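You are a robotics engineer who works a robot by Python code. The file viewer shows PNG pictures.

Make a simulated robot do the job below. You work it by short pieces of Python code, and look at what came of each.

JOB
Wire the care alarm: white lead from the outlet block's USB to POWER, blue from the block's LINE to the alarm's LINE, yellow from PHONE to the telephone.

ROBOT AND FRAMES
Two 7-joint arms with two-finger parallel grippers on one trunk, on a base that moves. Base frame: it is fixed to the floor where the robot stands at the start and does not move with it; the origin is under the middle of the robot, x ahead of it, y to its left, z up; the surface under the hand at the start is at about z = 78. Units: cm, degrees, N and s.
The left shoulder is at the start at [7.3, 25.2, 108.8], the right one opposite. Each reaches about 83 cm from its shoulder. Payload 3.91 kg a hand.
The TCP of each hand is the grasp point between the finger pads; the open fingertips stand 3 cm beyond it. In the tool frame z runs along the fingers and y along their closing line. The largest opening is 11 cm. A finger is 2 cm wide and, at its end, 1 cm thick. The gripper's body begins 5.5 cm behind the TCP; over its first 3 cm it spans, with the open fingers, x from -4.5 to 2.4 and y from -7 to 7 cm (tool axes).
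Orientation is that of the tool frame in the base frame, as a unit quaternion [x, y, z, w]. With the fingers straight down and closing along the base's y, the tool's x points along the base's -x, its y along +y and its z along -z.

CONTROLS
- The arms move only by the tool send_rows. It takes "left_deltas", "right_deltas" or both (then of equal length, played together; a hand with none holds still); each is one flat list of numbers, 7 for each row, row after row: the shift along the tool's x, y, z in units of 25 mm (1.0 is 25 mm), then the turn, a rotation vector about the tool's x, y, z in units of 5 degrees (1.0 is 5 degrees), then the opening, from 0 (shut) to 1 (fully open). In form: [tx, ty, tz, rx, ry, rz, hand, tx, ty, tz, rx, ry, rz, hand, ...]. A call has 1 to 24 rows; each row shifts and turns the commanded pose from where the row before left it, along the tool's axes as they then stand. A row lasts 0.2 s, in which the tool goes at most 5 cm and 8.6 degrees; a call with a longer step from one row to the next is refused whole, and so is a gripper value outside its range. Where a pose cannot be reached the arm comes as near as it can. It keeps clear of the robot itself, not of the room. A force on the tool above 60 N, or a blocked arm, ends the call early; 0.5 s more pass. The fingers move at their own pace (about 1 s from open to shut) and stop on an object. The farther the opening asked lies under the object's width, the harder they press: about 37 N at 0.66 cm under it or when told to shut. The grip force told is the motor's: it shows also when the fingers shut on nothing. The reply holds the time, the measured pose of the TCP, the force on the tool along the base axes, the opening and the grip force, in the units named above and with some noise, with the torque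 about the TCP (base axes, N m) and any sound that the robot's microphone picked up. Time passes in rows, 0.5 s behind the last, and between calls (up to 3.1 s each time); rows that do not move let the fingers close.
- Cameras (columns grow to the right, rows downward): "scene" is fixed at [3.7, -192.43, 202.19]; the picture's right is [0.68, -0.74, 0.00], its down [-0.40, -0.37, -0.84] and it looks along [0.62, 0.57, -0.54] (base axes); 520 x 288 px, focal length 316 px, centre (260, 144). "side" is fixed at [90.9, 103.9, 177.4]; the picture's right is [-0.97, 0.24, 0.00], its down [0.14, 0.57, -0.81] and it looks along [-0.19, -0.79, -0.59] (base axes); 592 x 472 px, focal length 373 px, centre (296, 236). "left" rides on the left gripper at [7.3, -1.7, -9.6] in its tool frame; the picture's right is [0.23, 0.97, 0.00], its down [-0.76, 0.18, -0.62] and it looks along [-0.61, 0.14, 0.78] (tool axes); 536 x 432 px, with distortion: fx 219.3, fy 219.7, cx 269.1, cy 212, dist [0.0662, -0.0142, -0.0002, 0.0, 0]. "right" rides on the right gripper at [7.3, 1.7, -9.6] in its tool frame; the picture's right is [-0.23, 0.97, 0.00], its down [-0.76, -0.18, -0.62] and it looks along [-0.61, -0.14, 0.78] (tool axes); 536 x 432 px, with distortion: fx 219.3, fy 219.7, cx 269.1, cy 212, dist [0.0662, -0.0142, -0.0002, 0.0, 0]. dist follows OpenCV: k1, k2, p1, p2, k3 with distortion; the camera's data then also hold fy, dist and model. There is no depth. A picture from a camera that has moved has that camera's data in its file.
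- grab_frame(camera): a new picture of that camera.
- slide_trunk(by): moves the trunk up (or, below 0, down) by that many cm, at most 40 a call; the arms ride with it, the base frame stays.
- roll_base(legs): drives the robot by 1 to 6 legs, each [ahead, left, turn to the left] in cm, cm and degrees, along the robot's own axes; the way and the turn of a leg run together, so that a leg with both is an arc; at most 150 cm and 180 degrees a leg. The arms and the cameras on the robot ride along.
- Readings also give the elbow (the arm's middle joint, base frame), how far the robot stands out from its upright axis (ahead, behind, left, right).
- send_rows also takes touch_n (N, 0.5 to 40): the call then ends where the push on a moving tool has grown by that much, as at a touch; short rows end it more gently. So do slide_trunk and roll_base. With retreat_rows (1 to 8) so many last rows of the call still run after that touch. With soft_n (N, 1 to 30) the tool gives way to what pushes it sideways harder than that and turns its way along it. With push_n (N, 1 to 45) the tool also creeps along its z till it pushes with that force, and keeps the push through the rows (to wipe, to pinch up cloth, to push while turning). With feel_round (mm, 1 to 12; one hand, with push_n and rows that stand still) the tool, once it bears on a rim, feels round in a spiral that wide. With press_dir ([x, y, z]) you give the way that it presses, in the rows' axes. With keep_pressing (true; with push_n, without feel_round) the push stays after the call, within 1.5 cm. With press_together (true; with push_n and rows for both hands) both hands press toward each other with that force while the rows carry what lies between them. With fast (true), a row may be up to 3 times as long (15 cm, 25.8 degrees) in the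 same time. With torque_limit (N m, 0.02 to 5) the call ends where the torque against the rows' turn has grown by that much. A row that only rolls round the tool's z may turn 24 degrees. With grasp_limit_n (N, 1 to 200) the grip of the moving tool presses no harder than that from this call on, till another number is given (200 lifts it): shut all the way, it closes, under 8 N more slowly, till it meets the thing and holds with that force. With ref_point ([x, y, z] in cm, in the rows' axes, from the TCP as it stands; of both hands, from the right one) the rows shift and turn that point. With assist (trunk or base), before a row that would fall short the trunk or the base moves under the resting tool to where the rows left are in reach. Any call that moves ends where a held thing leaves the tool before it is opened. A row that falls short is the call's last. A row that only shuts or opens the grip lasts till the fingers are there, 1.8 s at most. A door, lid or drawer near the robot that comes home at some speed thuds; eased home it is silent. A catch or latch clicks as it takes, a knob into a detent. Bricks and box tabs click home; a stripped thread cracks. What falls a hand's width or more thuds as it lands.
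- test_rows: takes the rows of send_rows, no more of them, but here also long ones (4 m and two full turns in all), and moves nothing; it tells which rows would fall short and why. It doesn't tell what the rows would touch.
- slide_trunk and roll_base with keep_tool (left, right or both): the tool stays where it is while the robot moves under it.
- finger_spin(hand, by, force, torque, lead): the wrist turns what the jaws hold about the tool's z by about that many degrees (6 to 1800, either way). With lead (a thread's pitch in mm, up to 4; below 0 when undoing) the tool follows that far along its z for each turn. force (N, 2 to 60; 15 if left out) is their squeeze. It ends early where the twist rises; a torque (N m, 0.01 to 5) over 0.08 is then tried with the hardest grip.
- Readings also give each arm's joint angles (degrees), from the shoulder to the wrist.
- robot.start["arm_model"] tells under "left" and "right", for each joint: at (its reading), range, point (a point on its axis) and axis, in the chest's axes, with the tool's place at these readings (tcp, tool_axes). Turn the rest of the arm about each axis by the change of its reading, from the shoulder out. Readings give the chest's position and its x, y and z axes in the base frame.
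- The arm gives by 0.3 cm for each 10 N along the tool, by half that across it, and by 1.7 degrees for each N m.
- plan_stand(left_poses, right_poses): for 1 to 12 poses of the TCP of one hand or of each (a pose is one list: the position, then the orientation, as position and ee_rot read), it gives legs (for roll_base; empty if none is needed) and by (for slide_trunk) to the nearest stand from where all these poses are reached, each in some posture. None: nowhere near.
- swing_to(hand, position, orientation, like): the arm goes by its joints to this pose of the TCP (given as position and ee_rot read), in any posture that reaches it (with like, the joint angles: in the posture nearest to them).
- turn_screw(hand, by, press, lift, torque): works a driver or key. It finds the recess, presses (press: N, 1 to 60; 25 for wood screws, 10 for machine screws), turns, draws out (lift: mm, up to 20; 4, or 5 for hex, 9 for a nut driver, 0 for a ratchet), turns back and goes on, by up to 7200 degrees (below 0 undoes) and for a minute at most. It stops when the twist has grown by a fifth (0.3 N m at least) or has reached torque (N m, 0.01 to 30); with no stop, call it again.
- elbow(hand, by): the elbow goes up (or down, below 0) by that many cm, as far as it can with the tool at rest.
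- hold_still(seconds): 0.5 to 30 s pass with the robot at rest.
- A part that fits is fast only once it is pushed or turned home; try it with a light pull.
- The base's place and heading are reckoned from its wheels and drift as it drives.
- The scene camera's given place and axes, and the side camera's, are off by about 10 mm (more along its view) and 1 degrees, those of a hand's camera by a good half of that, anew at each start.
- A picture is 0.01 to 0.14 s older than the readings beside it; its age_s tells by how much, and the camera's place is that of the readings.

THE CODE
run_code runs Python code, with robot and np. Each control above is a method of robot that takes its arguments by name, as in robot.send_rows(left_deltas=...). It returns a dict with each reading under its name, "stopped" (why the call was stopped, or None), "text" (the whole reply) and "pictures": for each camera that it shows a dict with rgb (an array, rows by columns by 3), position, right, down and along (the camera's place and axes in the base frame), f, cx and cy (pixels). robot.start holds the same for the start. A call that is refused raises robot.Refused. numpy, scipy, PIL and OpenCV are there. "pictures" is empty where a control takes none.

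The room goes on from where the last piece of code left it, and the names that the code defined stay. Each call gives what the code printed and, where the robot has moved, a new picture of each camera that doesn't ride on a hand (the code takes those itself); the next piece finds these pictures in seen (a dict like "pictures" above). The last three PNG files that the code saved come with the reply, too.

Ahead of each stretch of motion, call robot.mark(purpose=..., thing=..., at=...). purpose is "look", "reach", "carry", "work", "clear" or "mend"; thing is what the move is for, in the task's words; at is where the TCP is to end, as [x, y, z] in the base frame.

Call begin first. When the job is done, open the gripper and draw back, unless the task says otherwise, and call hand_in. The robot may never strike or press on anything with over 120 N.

Request:
begin()

```text
The code runs in /workdir/runs/start0.
time: 0.0
left_position: [31.57, -4.28, 127.06]
left_ee_rot: [-0.085, 0.852, -0.504, -0.112]
left_contact_force: [6.0, 4.8, 21.5]
left_ft_torque: [-1.31, 0.2, 0.32]
left_opening: 11.03
left_gripper_force: 0.2
left_joint angles: [145.7, 31.5, -65.4, 114.1, 129.6, -50.2, 106.3]
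left_elbow: [33.69, 40.22, 122.48]
right_position: [38.8, -18.96, 109.02]
right_ee_rot: [0.001, 1.0, 0.0, 0.0]
right_contact_force: [0.2, 0.4, 0.4]
right_ft_torque: [0.0, 0.03, 0.0]
right_opening: 10.99
right_gripper_force: 0.1
right_joint angles: [128.9, 42.6, -62.2, 119.5, -66.4, 115.2, -96.3]
right_elbow: [33.4, -45.74, 113.69]
trunk travel left (down, up): [-35.2, 16.3]
robot x, y, heading: [0.21, -0.02, 0.0]
stands out: [43.8, 30.6, 47.5, 53.3]
chest position: [5.62, 0.07, 109.77]
chest axes: [[0.8604, 0.0, -0.5096], [0.0, 1.0, 0.0], [0.5096, 0.0, 0.8604]]
at 0 s; pictures: scene, side
```

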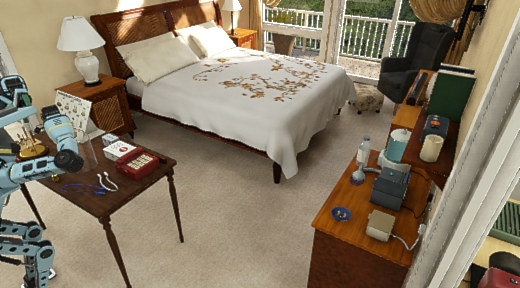

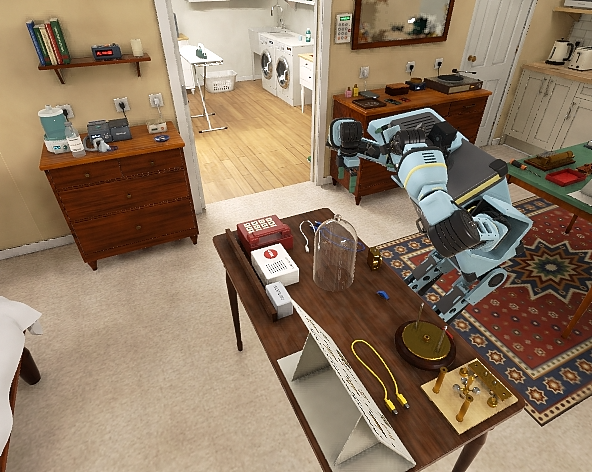

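```python
from PIL import Image
import cv2, json
print(robot.start.keys())
for c in ['scene','side','left','right']:
    r=robot.grab_frame(camera=c)
    p=r['pictures'][c]
    print(c,{k:v for k,v in p.items() if k!='rgb'})
    Image.fromarray(p['rgb']).save(f'{c}0.png')
print(r['text'])
print(robot.start['arm_model'])
def up(name,box=None,s=3,out='z.png'):
    im=Image.open(name)
    if box: im=im.crop(box)
    im=im.resize((im.width*s,im.height*s),Image.LANCZOS); im.save(out)
up('side0.png',(200,170,540,470),4,'z1.png')
up('left0.png',None,2,'z2.png')
up('right0.png',None,2,'z3.png')
```

```text
dict_keys(['stopped', 'text', 'time', 'left_position', 'left_ee_rot', 'left_contact_force', 'left_ft_torque', 'left_opening', 'left_gripper_force', 'left_joint angles', 'left_elbow', 'right_position', 'right_ee_rot', 'right_contact_force', 'right_ft_torque', 'right_opening', 'right_gripper_force', 'right_joint angles', 'right_elbow', 'trunk travel left (down, up)', 'robot x, y, heading', 'stands out', 'chest position', 'chest axes', 'pictures', 'arm_model'])
scene {'position': array([   3.7 , -192.43,  202.19]), 'right': array([ 0.6754, -0.7374,  0.    ]), 'down': array([-0.4003, -0.3666, -0.8399]), 'along': array([ 0.6194,  0.5673, -0.5428]), 'f': 316.5, 'cx': 260.0, 'cy': 144.0, 'age_s': 0.083}
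side {'position': array([ 90.9, 103.9, 177.4]), 'right': array([-0.9713,  0.2379,  0.    ]), 'down': array([ 0.1396,  0.57  , -0.8097]), 'along': array([-0.1926, -0.7865, -0.5868]), 'f': 373.3, 'cx': 296.0, 'cy': 236.0, 'age_s': 0.108}
left {'position': array([ 26.18,   3.3 , 134.95]), 'right': array([-0.4688,  0.4573, -0.7557]), 'down': array([ 0.7506,  0.6573, -0.0679]), 'along': array([ 0.4656, -0.599 , -0.6515]), 'f': 219.3, 'cx': 269.1, 'cy': 212.0, 'fy': 219.7, 'dist': array([ 0.0662, -0.0142, -0.0002,  0.    ,  0.    ]), 'model': 'radial', 'age_s': 0.077}
right {'position': array([ 31.69, -17.22, 118.7 ]), 'right': array([ 0.2293,  0.9733, -0.0025]), 'down': array([ 0.7614, -0.1778,  0.6234]), 'along': array([ 0.6064, -0.1448, -0.7819]), 'f': 219.3, 'cx': 269.1, 'cy': 212.0, 'fy': 219.7, 'dist': array([ 0.0662, -0.0142, -0.0002,  0.    ,  0.    ]), 'model': 'radial', 'age_s': 0.077}
taken
{'left': {'at': [145.73, 31.5, -65.39, 114.13, 129.6, -50.23, 106.29], 'range': [[-66.0, 170.0], [-23.0, 147.0], [-147.0, 147.0], [2.0, 144.0], [-164.0, 164.0], [-115.0, 115.0], [-172.0, 172.0]], 'point': [[2.0, 18.2, 0.0], [2.0, 25.2, 0.0], [6.79, 30.42, 7.03], [17.75, 40.26, 25.33], [16.35, 31.69, 30.82], [10.79, 12.45, 36.76], [11.6, 7.62, 34.25]], 'axis': [[0.0, -1.0, 0.0], [-0.8264, 0.0, 0.5631], [-0.4801, -0.5225, -0.7046], [0.8738, -0.3551, -0.3322], [0.2662, 0.9211, -0.2842], [-0.8705, 0.1031, -0.4812], [-0.1478, 0.8779, 0.4555]], 'slides': [False, False, False, False, False, False, False], 'tcp': [13.6, -4.23, 28.1], 'tool_axes': [[-0.9672, -0.0322, -0.2519], [0.2065, 0.4778, -0.8538], [0.1478, -0.8779, -0.4555]]}, 'right': {'at': [128.9, 42.63, -62.16, 119.47, -66.44, 115.16, -96.3], 'range': [[-66.0, 170.0], [-23.0, 147.0], [-147.0, 147.0], [2.0, 144.0], [-164.0, 164.0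], [-115.0, 115.0], [-172.0, 172.0]], 'point': [[2.0, -18.2, 0.0], [2.0, -25.2, 0.0], [7.72, -31.96, 4.61], [21.57, -45.79, 17.59], [22.04, -37.75, 23.99], [19.29, -18.96, 32.69], [22.1, -18.96, 27.95]], 'axis': [[0.0, -1.0, 0.0], [0.6279, 0.0, -0.7783], [0.5726, -0.6773, 0.462], [-0.8014, -0.3436, 0.4896], [-0.1312, 0.8996, 0.4165], [-0.8552, 0.1097, -0.5065], [0.5096, 0.0, -0.8604]], 'slides': [False, False, False, False, False, False, False], 'tcp': [28.98, -18.96, 16.34], 'tool_axes': [[-0.8604, 0.0, -0.5096], [0.0, 1.0, 0.0], [0.5096, 0.0, -0.8604]]}}
at 0 s; pictures: z1.png, z2.png, z3.png
```

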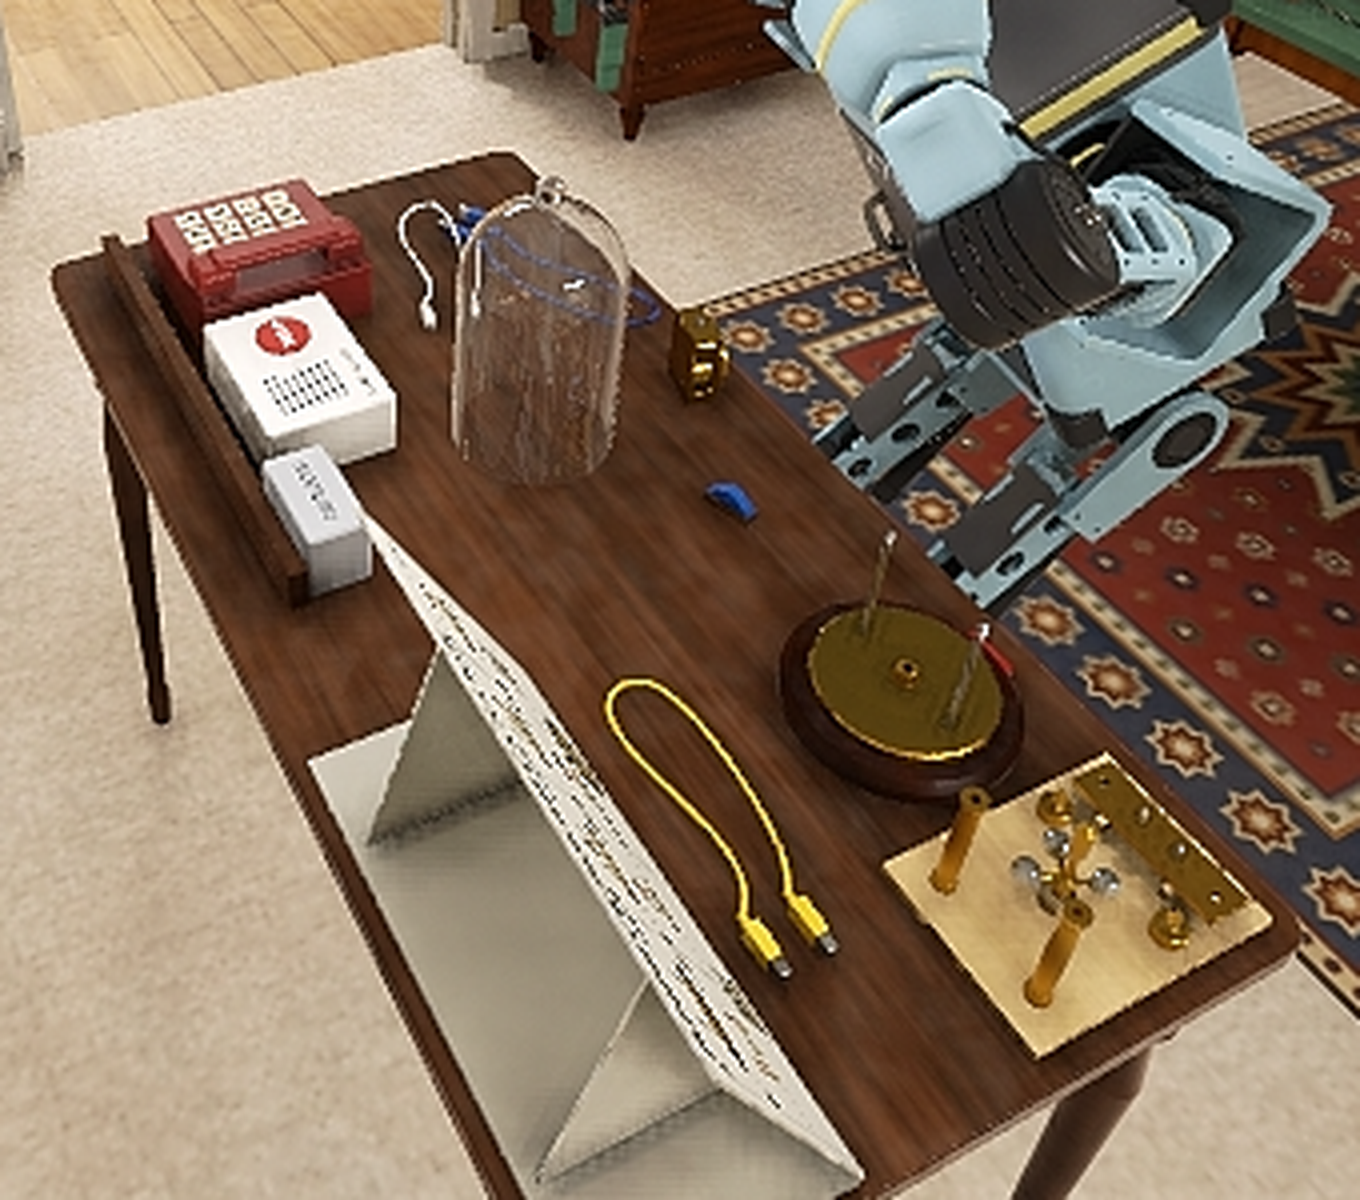

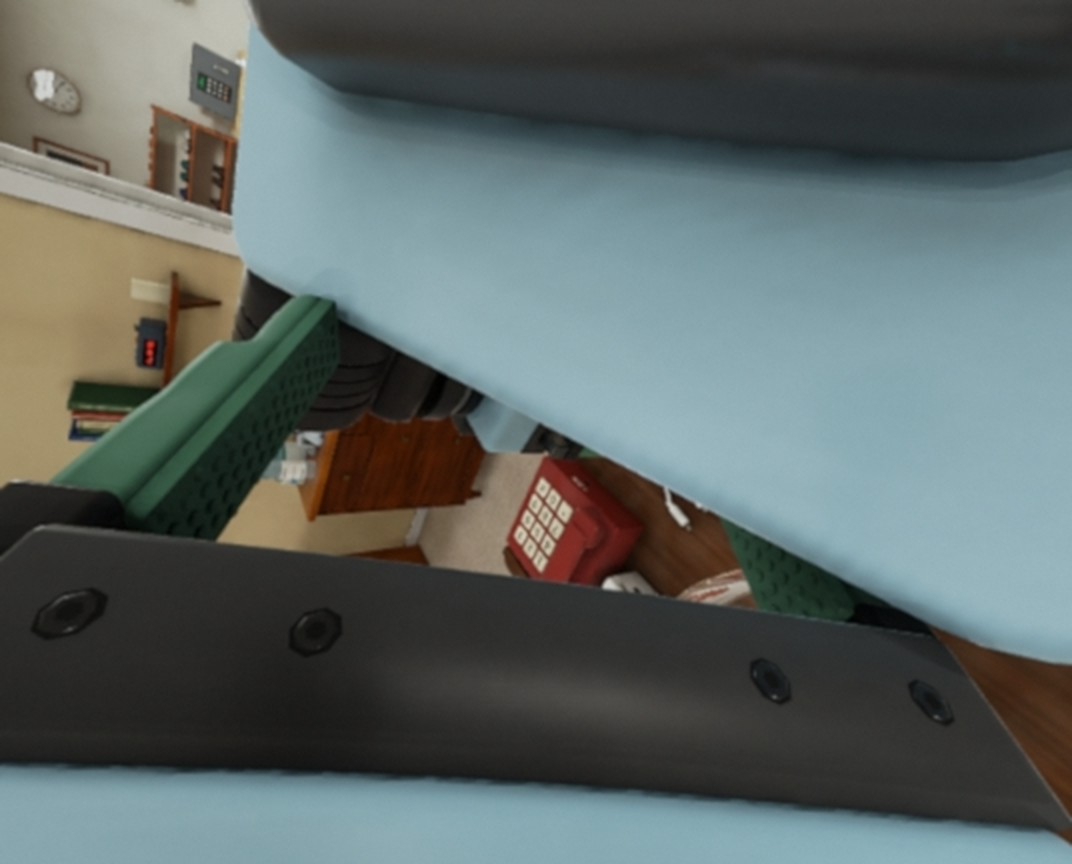

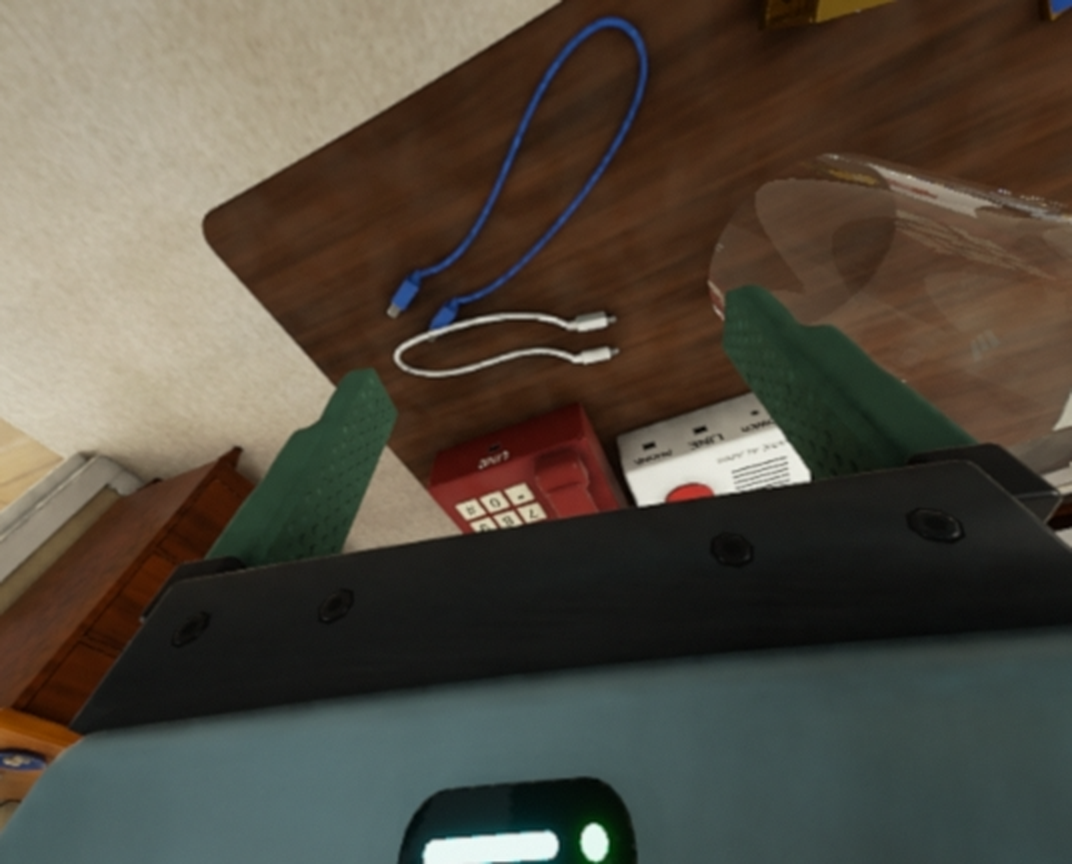

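```python
from scipy.spatial.transform import Rotation as Rot
np.set_printoptions(precision=2,suppress=True,linewidth=160)
def grab(c):
    return robot.grab_frame(camera=c)['pictures'][c]
def ray(p,u,v):
    if 'dist' in p:
        K=np.array([[p['f'],0,p['cx']],[0,p['fy'],p['cy']],[0,0,1]])
        xy=cv2.undistortPointsIter(np.array([[[u,v]]],float),K,np.array(p['dist'],float),None,None,(cv2.TERM_CRITERIA_COUNT|cv2.TERM_CRITERIA_EPS,50,1e-9))[0,0]
    else: xy=np.array([(u-p['cx'])/p['f'],(v-p['cy'])/p['f']])
    d=xy[0]*np.array(p['right'])+xy[1]*np.array(p['down'])+np.array(p['along'])
    return np.array(p['position'],float),d/np.linalg.norm(d)
def onz(p,u,v,z):
    o,d=ray(p,u,v); return o+d*(z-o[2])/d[2]
def proj(p,X):
    X=np.atleast_2d(X)-np.array(p['position'])
    c=np.stack([X@p['right'],X@p['down'],X@p['along']],1)
    x=c[:,0]/c[:,2]; y=c[:,1]/c[:,2]
    if 'dist' in p:
        k1,k2=p['dist'][:2]; r2=x*x+y*y; s=1+k1*r2+k2*r2*r2
        return np.stack([p['f']*x*s+p['cx'],p['fy']*y*s+p['cy']],1)
    return np.stack([p['f']*x+p['cx'],p['f']*y+p['cy']],1)
def tri(rays):
    A=np.zeros((3,3));b=np.zeros(3)
    for o,d in rays:
        M=np.eye(3)-np.outer(d,d);A+=M;b+=M@o
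    X=np.linalg.solve(A,b)
    return X,[np.linalg.norm(np.cross(X-o,d)) for o,d in rays]
def avg(c,n=6):
    ps=[grab(c) for _ in range(n)]
    p=dict(ps[-1]); p['rgb']=np.mean([q['rgb'].astype(float) for q in ps],0).round().astype(np.uint8); return p
def zoom(p,box,s,out,grid=10,marks=None,gain=1.0):
    rgb=p['rgb'] if isinstance(p,dict) else p
    x0,y0,x1,y1=box
    im=cv2.resize(rgb[y0:y1,x0:x1],None,fx=s,fy=s,interpolation=cv2.INTER_CUBIC)
    if gain!=1: im=(255*(im/255.)**(1/gain)).astype(np.uint8)
    im=np.ascontiguousarray(im)
    if grid:
        for u in range((x0+grid-1)//grid*grid,x1,grid):
            X=int((u-x0+.5)*s); cv2.line(im,(X,0),(X,8),(255,255,0),1); cv2.putText(im,str(u),(X-10,20),0,0.35,(255,255,0),1)
        for v in range((y0+grid-1)//grid*grid,y1,grid):
            Y=int((v-y0+.5)*s); cv2.line(im,(0,Y),(8,Y),(255,255,0),1); cv2.putText(im,str(v),(10,Y+4),0,0.35,(255,255,0),1)
    if marks is not None:
        for u,v in marks:
            cv2.drawMarker(im,(int((u-x0+.5)*s),int((v-y0+.5)*s)),(0,255,0),cv2.MARKER_CROSS,8,1)
    Image.fromarray(im).save(out)
S0=avg('side');C0=avg('scene');R0=avg('right');L0=avg('left')
zoom(C0,(0,60,190,240),7,'z1.png',gain=1.3)
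zoom(R0,(180,120,440,280),5,'z2.png',gain=1.3)
zoom(S0,(210,195,400,335),7,'z3.png',gain=1.3)
```

```text
at 0 s; pictures: z1.png, z2.png, z3.png
```

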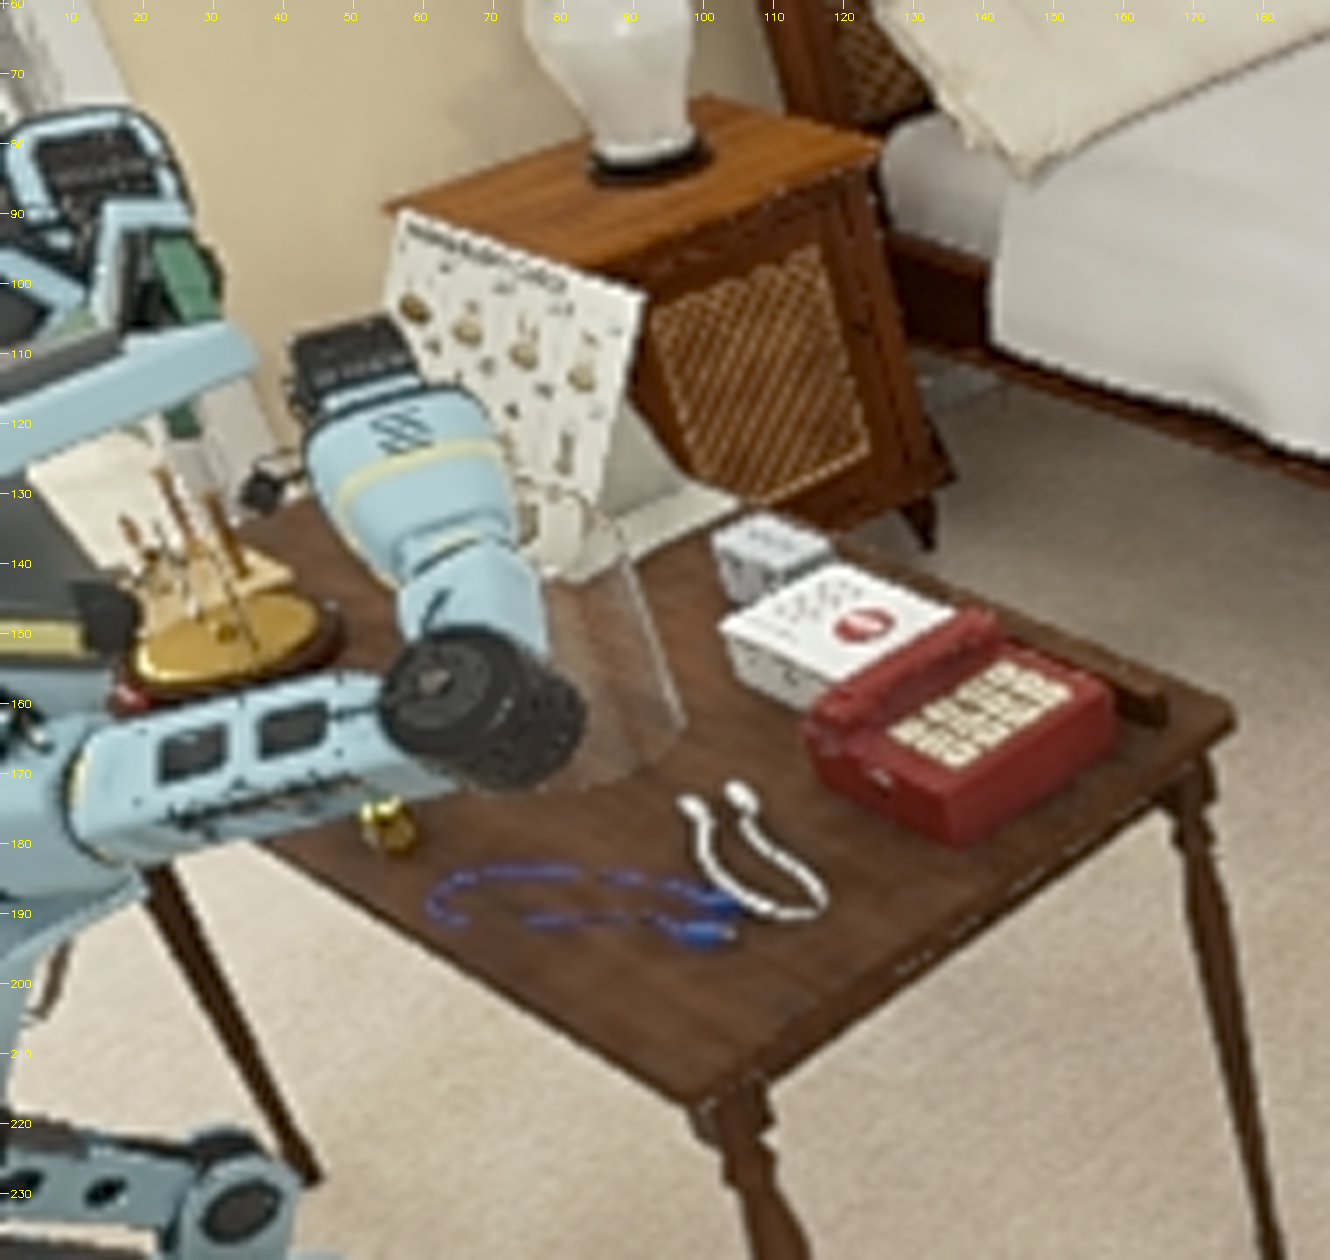

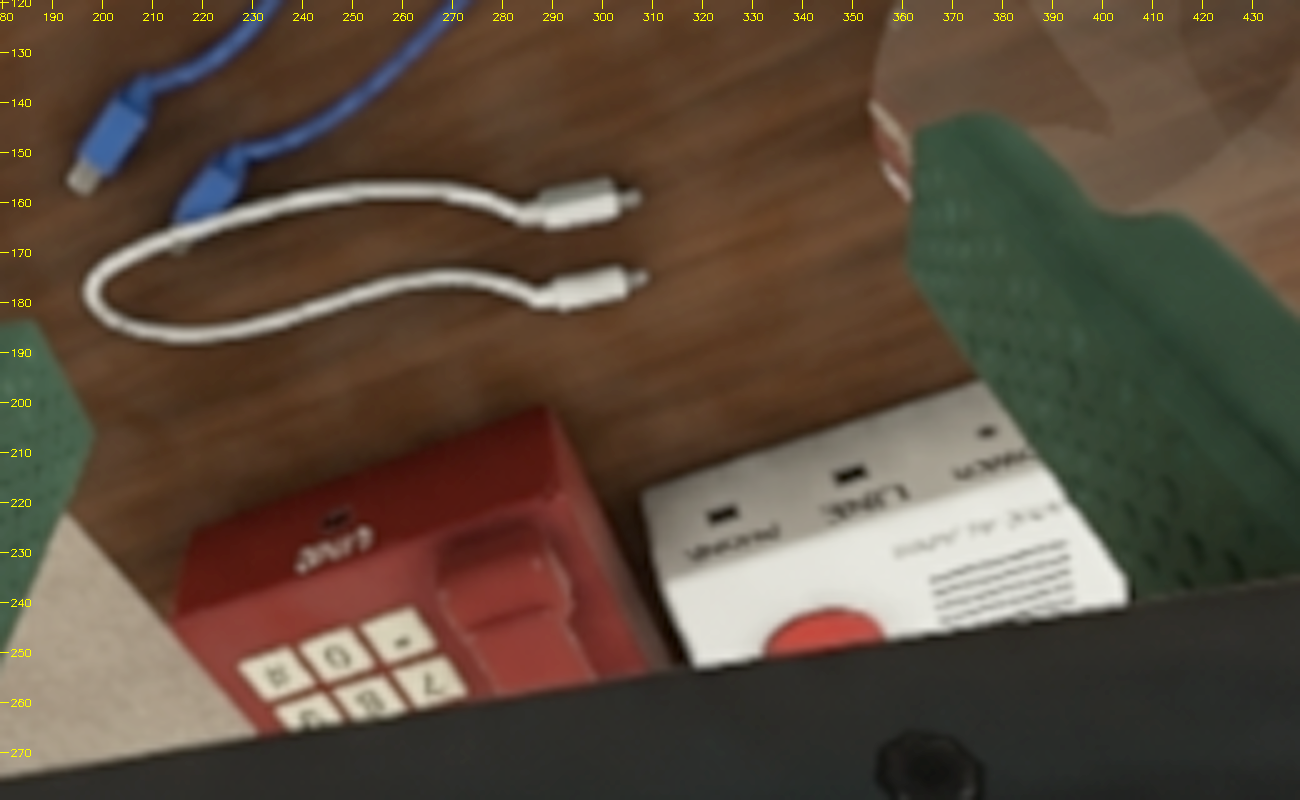

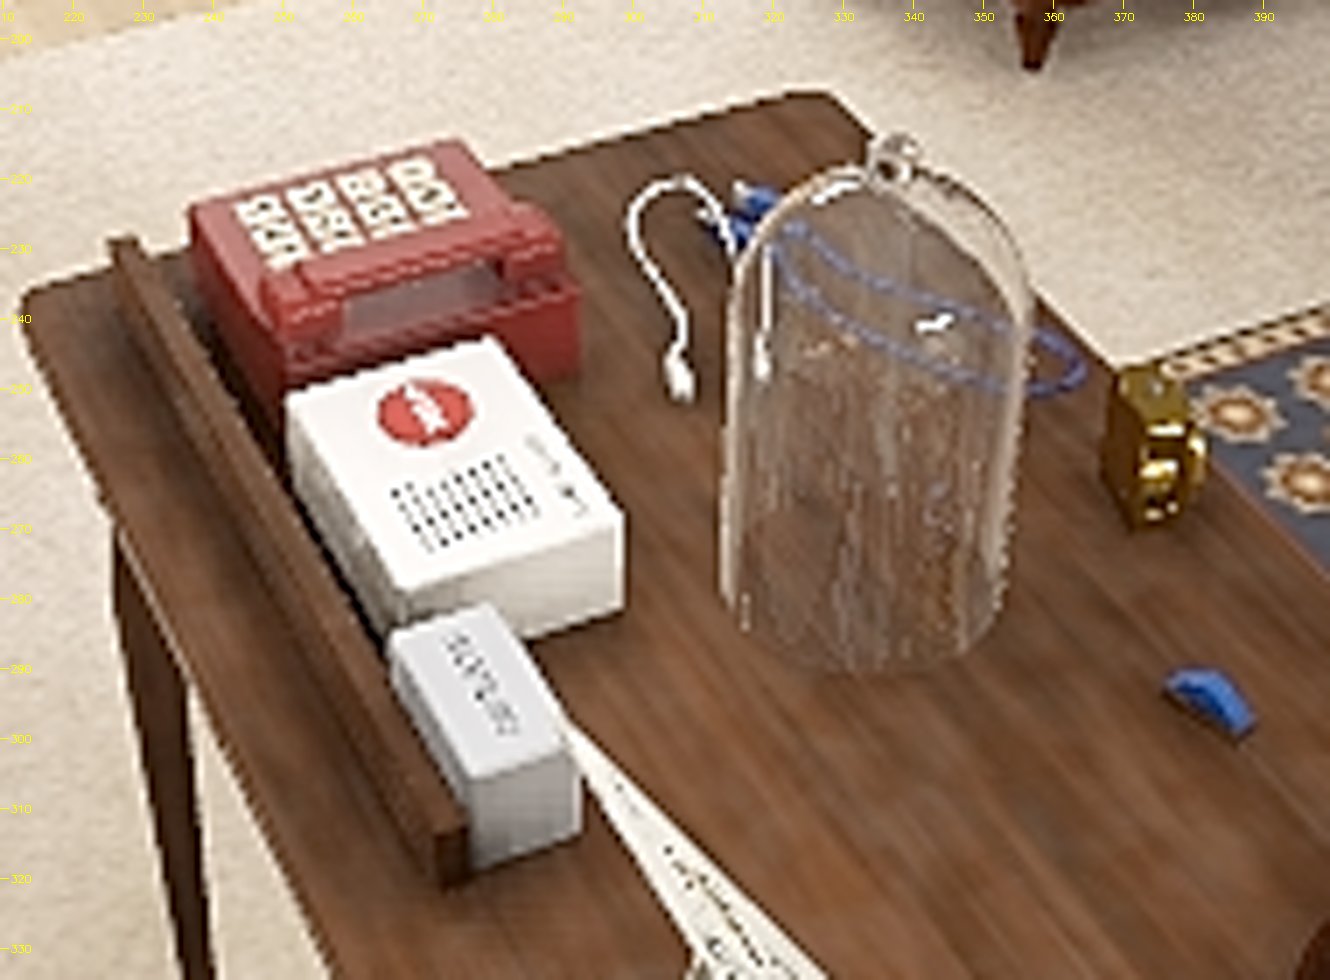

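```python
def T(name,*obs):
    X,e=tri([ray(p,u,v) for p,u,v in obs]); print(name,X,np.array(e)); return X
T('phone bot fr',(R0,289,201),(S0,292.5,248))
T('alarm top fr',(R0,313,236),(S0,279,242.5))
T('white B',(R0,297,177.5),(S0,306.5,248),(C0,105,173))
T('white A',(R0,296,161),(S0,318.5,246),(C0,98,174.5))
T('table corner',(R0,102,110),(S0,327,207.5),(C0,99,217))
T('phone bot fl',(R0,217,226),(C0,136,180))
T('blue loop',(R0,310,10),(S0,364,247),(C0,61,189))
for z in [78]:
  print('R0')
  for n,(u,v) in dict(ph1=(289,201),ph2=(217,226),al1=(308,218),al2=(377,196),wA=(296,161),wB=(297,177.5),b1=(201,146),b2=(221,157),dome1=(354,138),corner=(102,110)).items(): print(n,onz(R0,u,v,z))
  print('S0')
  for n,(u,v) in dict(ph1=(292.5,248),al2=(298.5,281),blk=(292.5,313),blk2=(276.5,318),rail=(273.5,321),domeL=(313,278),domeR=(353,276),domeF=(333,290.5),brass=(374,269),bluething=(382,296),corner=(327,207.5),corner2=(212.5,237),corner3=(525,403),yel1=(390,405),yel2=(402,398),yelloop=(357,340),base1=(395,340),base2=(456,350),stand1=(277,360),stand2=(415,464)).items(): print(n,onz(S0,u,v,z))
zoom(S0,(270,300,540,472),5,'z1.png',gain=1.2)
zoom(R0,(0,0,536,260),2,'z2.png',grid=20,gain=1.3)
```

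```text
phone bot fr [ 61.62 -19.96  78.27] [0.63 0.63]
alarm top fr [ 67.92 -16.32  84.64] [1. 1.]
white B [ 54.82 -16.81  79.93] [0.35 1.86 1.63]
white A [ 50.44 -16.32  80.85] [0.28 1.14 1.21]
table corner [ 35.86 -48.03  77.99] [0.77 1.78 1.24]
phone bot fl [ 62.65 -37.14  80.48] [0.01 0.01]
blue loop [ 30.83 -12.    79.69] [0.29 1.6  1.72]
R0
ph1 [ 61.17 -19.6   78.  ]
ph2 [ 64.64 -38.42  78.  ]
al1 [ 67.2  -16.02  78.  ]
al2 [64.28 -0.52 78.  ]
wA [ 51.84 -16.56  78.  ]
wB [ 55.57 -16.92  78.  ]
b1 [ 44.75 -33.68  78.  ]
b2 [ 47.65 -30.81  78.  ]
dome1 [49.85 -5.5  78.  ]
corner [ 35.5  -47.14  78.  ]
S0
ph1 [ 61.87 -21.06  78.  ]
al2 [64.43 -0.12 78.  ]
blk [70.5 15.4 78. ]
blk2 [76.45 16.32 78.  ]
rail [77.72 17.4  78.  ]
domeL [58.48 -0.43 78.  ]
domeR [42.8   2.21 78.  ]
domeF [53.05  8.07 78.  ]
brass [33.04  0.27 78.  ]
bluething [36.28 15.16 78.  ]
corner [ 37.14 -49.51  78.  ]
corner2 [ 95.13 -37.56  78.  ]
corner3 [14.86 63.52 78.  ]
yel1 [51.91 55.05 78.  ]
yel2 [47.69 53.94 78.  ]
yelloop [52.67 31.85 78.  ]
base1 [40.57 34.82 78.  ]
base2 [23.41 43.07 78.  ]
stand1 [79.66 33.13 78.  ]
stand2 [52.57 70.58 78.  ]
at 0 s; pictures: z1.png, z2.png
```

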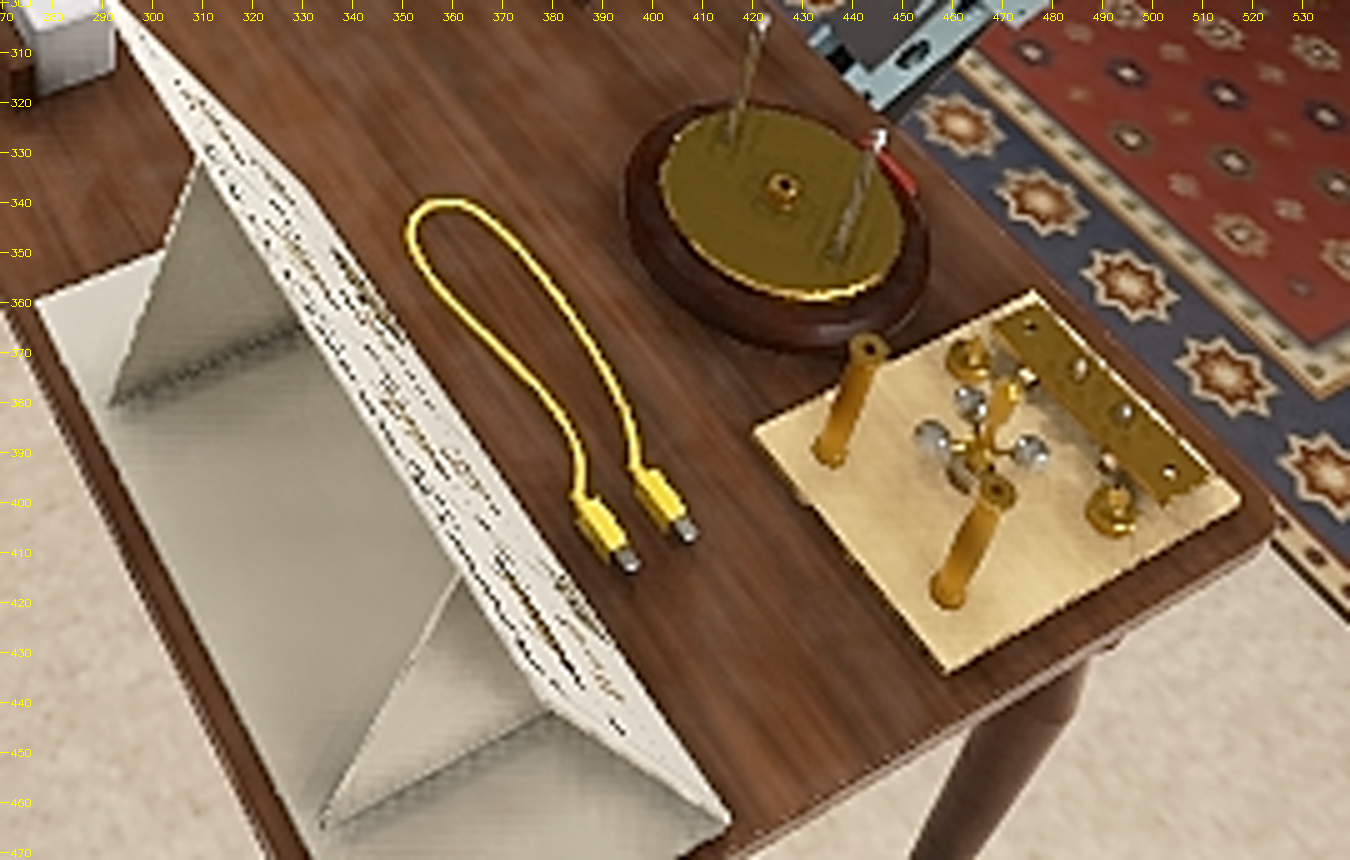

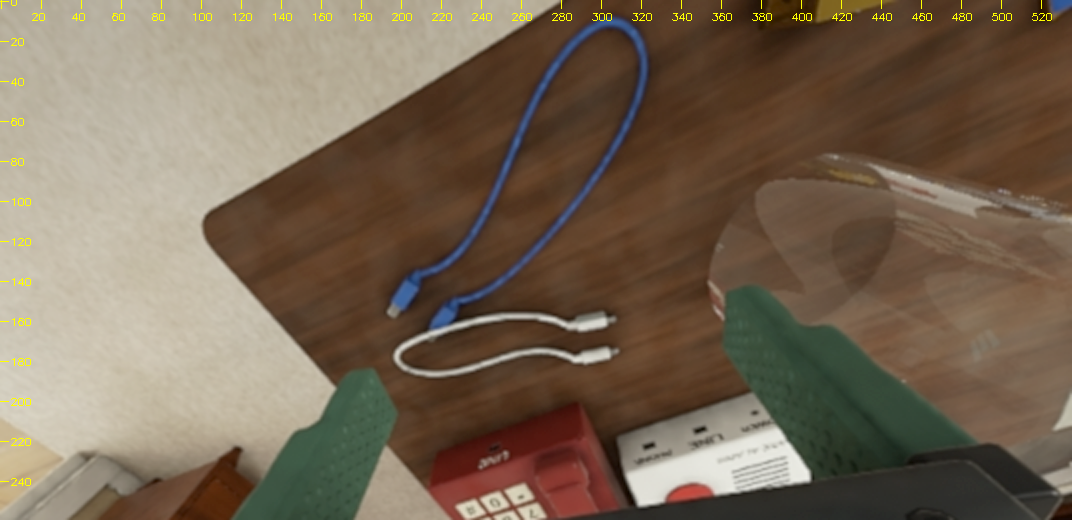

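```python
import time
T('poster top R',(S0,291,298),(C0,92,102))
T('poster top L',(S0,380,441),(C0,57,89.5))
# dome knob height along the axis
o,d=ray(S0,337,217)
for z in [100,102,104,106,108]: print(z,o+d*(z-o[2])/d[2])
o,d=ray(C0,34,232)
for y in [-12,-8,0]: print('knee',o+d*(y-o[1])/d[1])
zoom(C0,(0,60,130,288),5,'z1.png',gain=1.3)
zoom(S0,(320,100,560,340),5,'z2.png',gain=1.3)
TH=np.radians(10.7)
U=np.array([np.cos(TH),np.sin(TH),0]);V=np.array([-np.sin(TH),np.cos(TH),0]);Z=np.array([0,0,1.])
O=np.array([67.2,-16.0,78])
def W(u,v,h=0): return O+u*U+v*V+h*Z
def toT(X): X=np.array(X)-O; return np.array([X@U,X@V,X@Z])
def Rtool(yaw,tilt=0):
    # yaw: heading (deg) of the tool's -x; tilt: fingers lean forward along that heading
    R0_=np.array([[-1,0,0],[0,1,0],[0,0,-1.]])
    return Rot.from_euler('z',yaw,degrees=True).as_matrix()@Rot.from_euler('y',-tilt,degrees=True).as_matrix()@R0_
def pose(p,R): return list(map(float,p))+list(map(float,Rot.from_matrix(R).as_quat()))
print(Rtool(0,20))
for tilt in [0,15,25]:
    Rr=Rtool(10.7,tilt)
    ps=[pose(W(u-2,v,2)-Rr[:,2]*2.5,Rr) for u,v in [(9.3,28),(9.3,22),(0,14),(0,8.7),(0,3.5),(-6,-15)]]
    for h in ['left','right']:
        try:
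            r=robot.plan_stand(**{h+'_poses':ps}); print(tilt,h,r['text'] if r else None)
        except Exception as e: print(tilt,h,e)
```

```text
poster top R [ 74.82  34.34 105.07] [0.42 0.42]
poster top L [ 66.53  74.82 105.45] [1.03 1.03]
100 [ 47.43  -8.09 100.  ]
102 [ 48.56  -5.19 102.  ]
104 [ 49.68  -2.3  104.  ]
106 [ 50.8   0.6 106. ]
108 [ 51.93   3.49 108.  ]
knee [  8.4  -12.    60.98]
knee [ 8.5  -8.   57.85]
knee [ 8.71  0.   51.58]
[[-0.94  0.    0.34]
 [ 0.    1.    0.  ]
 [-0.34  0.   -0.94]]
0 left legs: [[15.0, -22.5, 0.0]]
by: -10.0
0 right legs: [[15.0, 15.0, 0.0]]
by: 0.0
15 left legs: [[15.0, -22.5, 0.0]]
by: 0.0
15 right legs: [[15.0, 7.5, 0.0]]
by: 0.0
25 left legs: [[7.5, -30.0, 0.0]]
by: 0.0
25 right legs: [[15.0, 7.5, 0.0]]
by: 0.0
at 0 s; pictures: scene, side, z1.png, z2.png
```

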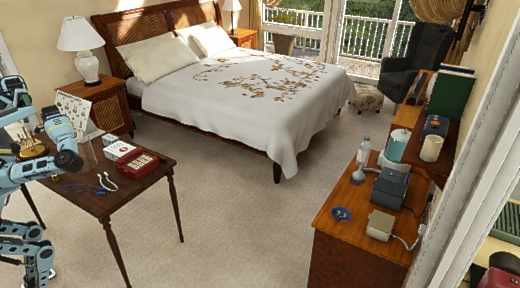

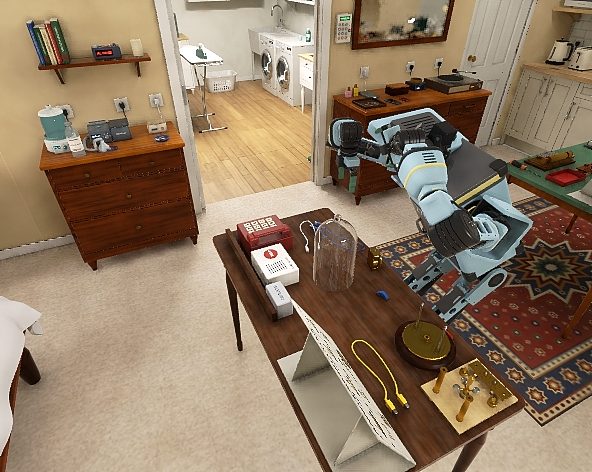

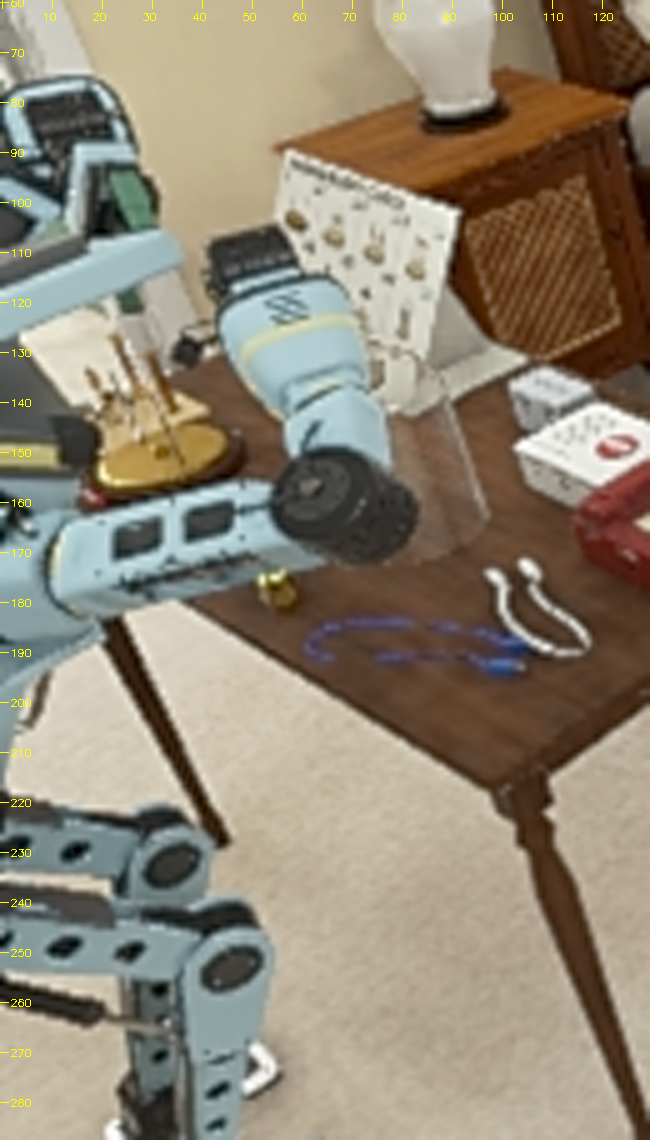

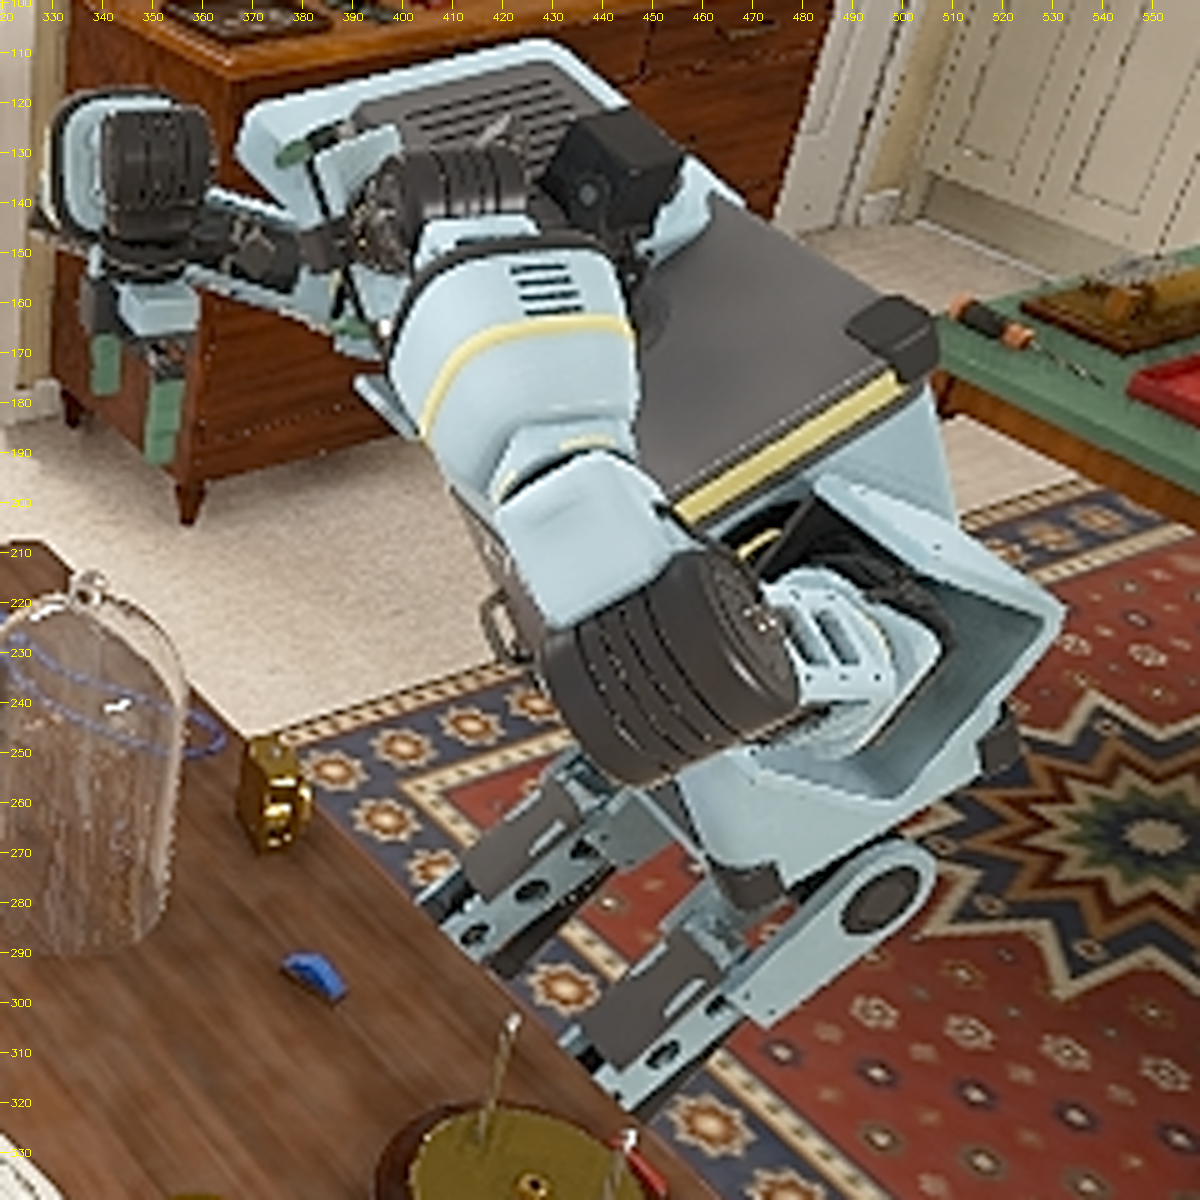

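```python
T('head FR',(L0,120,128),(S0,368,126),(C0,36,111))
T('head FR b',(S0,368,126),(C0,36,111))
T('upper tip',(L0,160,150),(S0,376,131),(C0,29,104))
def st():
    r=robot.grab_frame(camera='scene'); return r
print(st().keys())
s0=robot.start
def PR(r,h): return np.array(r[h+'_position'],float),Rot.from_quat(r[h+'_ee_rot']).as_matrix()
pL,RL=PR(s0,'left'); print(pL,RL)
print('tips',pL+RL@[0,-5.5,3],pL+RL@[0,5.5,3], proj(S0,[pL+RL@[0,-6,3],pL+RL@[0,6,3]]),proj(C0,[pL+RL@[0,-6,3],pL+RL@[0,6,3]]),proj(L0,[pL+RL@[0,-5.5,3],pL+RL@[0,5.5,3]]))
pR,RR=PR(s0,'right')
print(proj(S0,[pR+RR@[0,-6,3],pR+RR@[0,6,3]]),proj(R0,[pR+RR@[x,y,3] for y in (-5.5,5.5) for x in (-1,1)]))
def FK(h,q,r):
    m=s0['arm_model'][h]; c=np.array(r['chest position']); A=np.array(r['chest axes']).T
    Rm=np.eye(3);t=np.zeros(3);pts=[]
    for i in range(7):
        p=np.array(m['point'][i]);a=np.array(m['axis'][i])
        pts.append(Rm@p+t)
        Ri=Rot.from_rotvec(a*np.radians(q[i]-m['at'][i])).as_matrix()
        t=Rm@(p-Ri@p)+t;Rm=Rm@Ri
    pts.append(Rm@np.array(m['tcp'])+t)
    return np.array([c+A@p for p in pts]),A@Rm@np.array(m['tool_axes']).T
for h in ['left','right']: print(FK(h,s0[h+'_joint angles'],s0))
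```

```text
head FR [ 33.99 -16.53 131.67] [1.3  1.14 1.79]
head FR b [ 33.25 -17.73 131.08] [1.25 1.25]
upper tip [ 33.03 -10.23 131.91] [0.59 1.7  1.69]
dict_keys(['stopped', 'text', 'taken', 'pictures'])
[ 31.57  -4.28 127.06] [[-0.96 -0.26 -0.11]
 [-0.03  0.48 -0.88]
 [ 0.28 -0.84 -0.47]]
tips [ 32.67  -9.54 130.28] [ 29.84  -4.29 121.04] [[381.7  133.65]
 [392.92 166.8 ]] [[ 33.09 107.38]
 [ 30.37 123.26]] [[182.1  159.42]
 [346.04 193.2 ]]
[[344.62 180.16]
 [355.16 194.25]] [[197.33 205.72]
 [184.23 182.11]
 [355.24 174.86]
 [355.84 145.29]]
(array([[  7.34,  18.27, 108.75],
       [  7.34,  25.27, 108.75],
       [ 15.05,  30.49, 112.35],
       [ 33.81,  40.33, 122.5 ],
       [ 35.41,  31.76, 127.94],
       [ 33.67,  12.52, 135.89],
       [ 33.09,   7.69, 133.32],
       [ 31.67,  -4.17, 127.02]]), array([[-0.96, -0.26, -0.1 ],
       [-0.03,  0.48, -0.88],
       [ 0.28, -0.84, -0.47]]))
(array([[  7.34, -18.13, 108.75],
       [  7.34, -25.13, 108.75],
       [ 14.62, -31.89, 109.8 ],
       [ 33.15, -45.71, 113.91],
       [ 36.81, -37.66, 119.17],
       [ 38.87, -18.86, 128.04],
       [ 38.86, -18.87, 122.53],
       [ 38.85, -18.89, 109.04]]), array([[-1., -0., -0.],
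       [-0.,  1., -0.],
       [ 0., -0., -1.]]))
at 0 s; pictures: none, as the robot has not moved
```

```python
for uv in [(120,130),(168,157),(250,203),(350,256),(460,312),(500,327),(535,331),(118,110),(124,10),(170,47),(500,80)]:
    o,d=ray(L0,*uv); print(uv,d,[ (o+d*(z-o[2])/d[2]).round(1) for z in (130,128)])
zoom(S0,(350,100,480,200),10,'z1.png',gain=1.2)
zoom(C0,(0,68,70,140),14,'z2.png',gain=1.2)
def rows_between(p0,R0_,poses,gs):
    rows=[]
    for (p,R),g in zip(poses,gs):
        d=R0_.T@(p-p0)/2.5; w=np.degrees(Rot.from_matrix(R0_.T@R).as_rotvec())/5
        rows.append(list(d)+list(w)+[g]); p0,R0_=p,R
    return np.array(rows)
for d in [-RL[:,2]*8,np.array([4,3,4.]),np.array([6,0,3.])]:
    ps=[(pL+d*k/4,RL) for k in range(1,5)]
    print(d,robot.test_rows(left_deltas=rows_between(pL,RL,ps,[1]*4).ravel().tolist())['text'])
```

```text
(120, 130) [ 0.4  -0.91 -0.1 ] [array([ 45.4, -40.2, 130. ]), array([ 53.2, -57.7, 128. ])]
(168, 157) [ 0.44 -0.86 -0.26] [array([ 34.5, -13.1, 130. ]), array([ 37.9, -19.7, 128. ])]
(250, 203) [ 0.47 -0.66 -0.58] [array([ 30.2,  -2.4, 130. ]), array([ 31.9,  -4.6, 128. ])]
(350, 256) [ 0.41 -0.28 -0.87] [array([ 28.5,   1.7, 130. ]), array([ 29.5,   1.1, 128. ])]
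(460, 312) [ 0.29  0.05 -0.95] [array([ 27.7,   3.6, 130. ]), array([ 28.3,   3.7, 128. ])]
(500, 327) [ 0.25  0.12 -0.96] [array([ 27.5,   3.9, 130. ]), array([ 28. ,   4.2, 128. ])]
(535, 331) [ 0.2   0.16 -0.97] [array([ 27.2,   4.1, 130. ]), array([ 27.6,   4.4, 128. ])]
(118, 110) [ 0.34 -0.93 -0.09] [array([ 44.5, -46.5, 130. ]), array([ 52. , -66.7, 128. ])]
(124, 10) [ 0.07 -0.99 -0.08] [array([ 30.6, -56.9, 130. ]), array([ 32.4, -81.3, 128. ])]
(170, 47) [ 0.1  -0.97 -0.21] [array([ 28.5, -19.7, 130. ]), array([ 29.4, -29. , 128. ])]
(500, 80) [-0.28 -0.34 -0.9 ] [array([ 24.6,   1.4, 130. ]), array([ 24. ,   0.7, 128. ])]
[0.84 7.03 3.73] every row is in reach
[4. 3. 4.] every row is in reach
[6. 0. 3.] every row is in reach
at 0 s; pictures: scene, side, z1.png, z2.png
```

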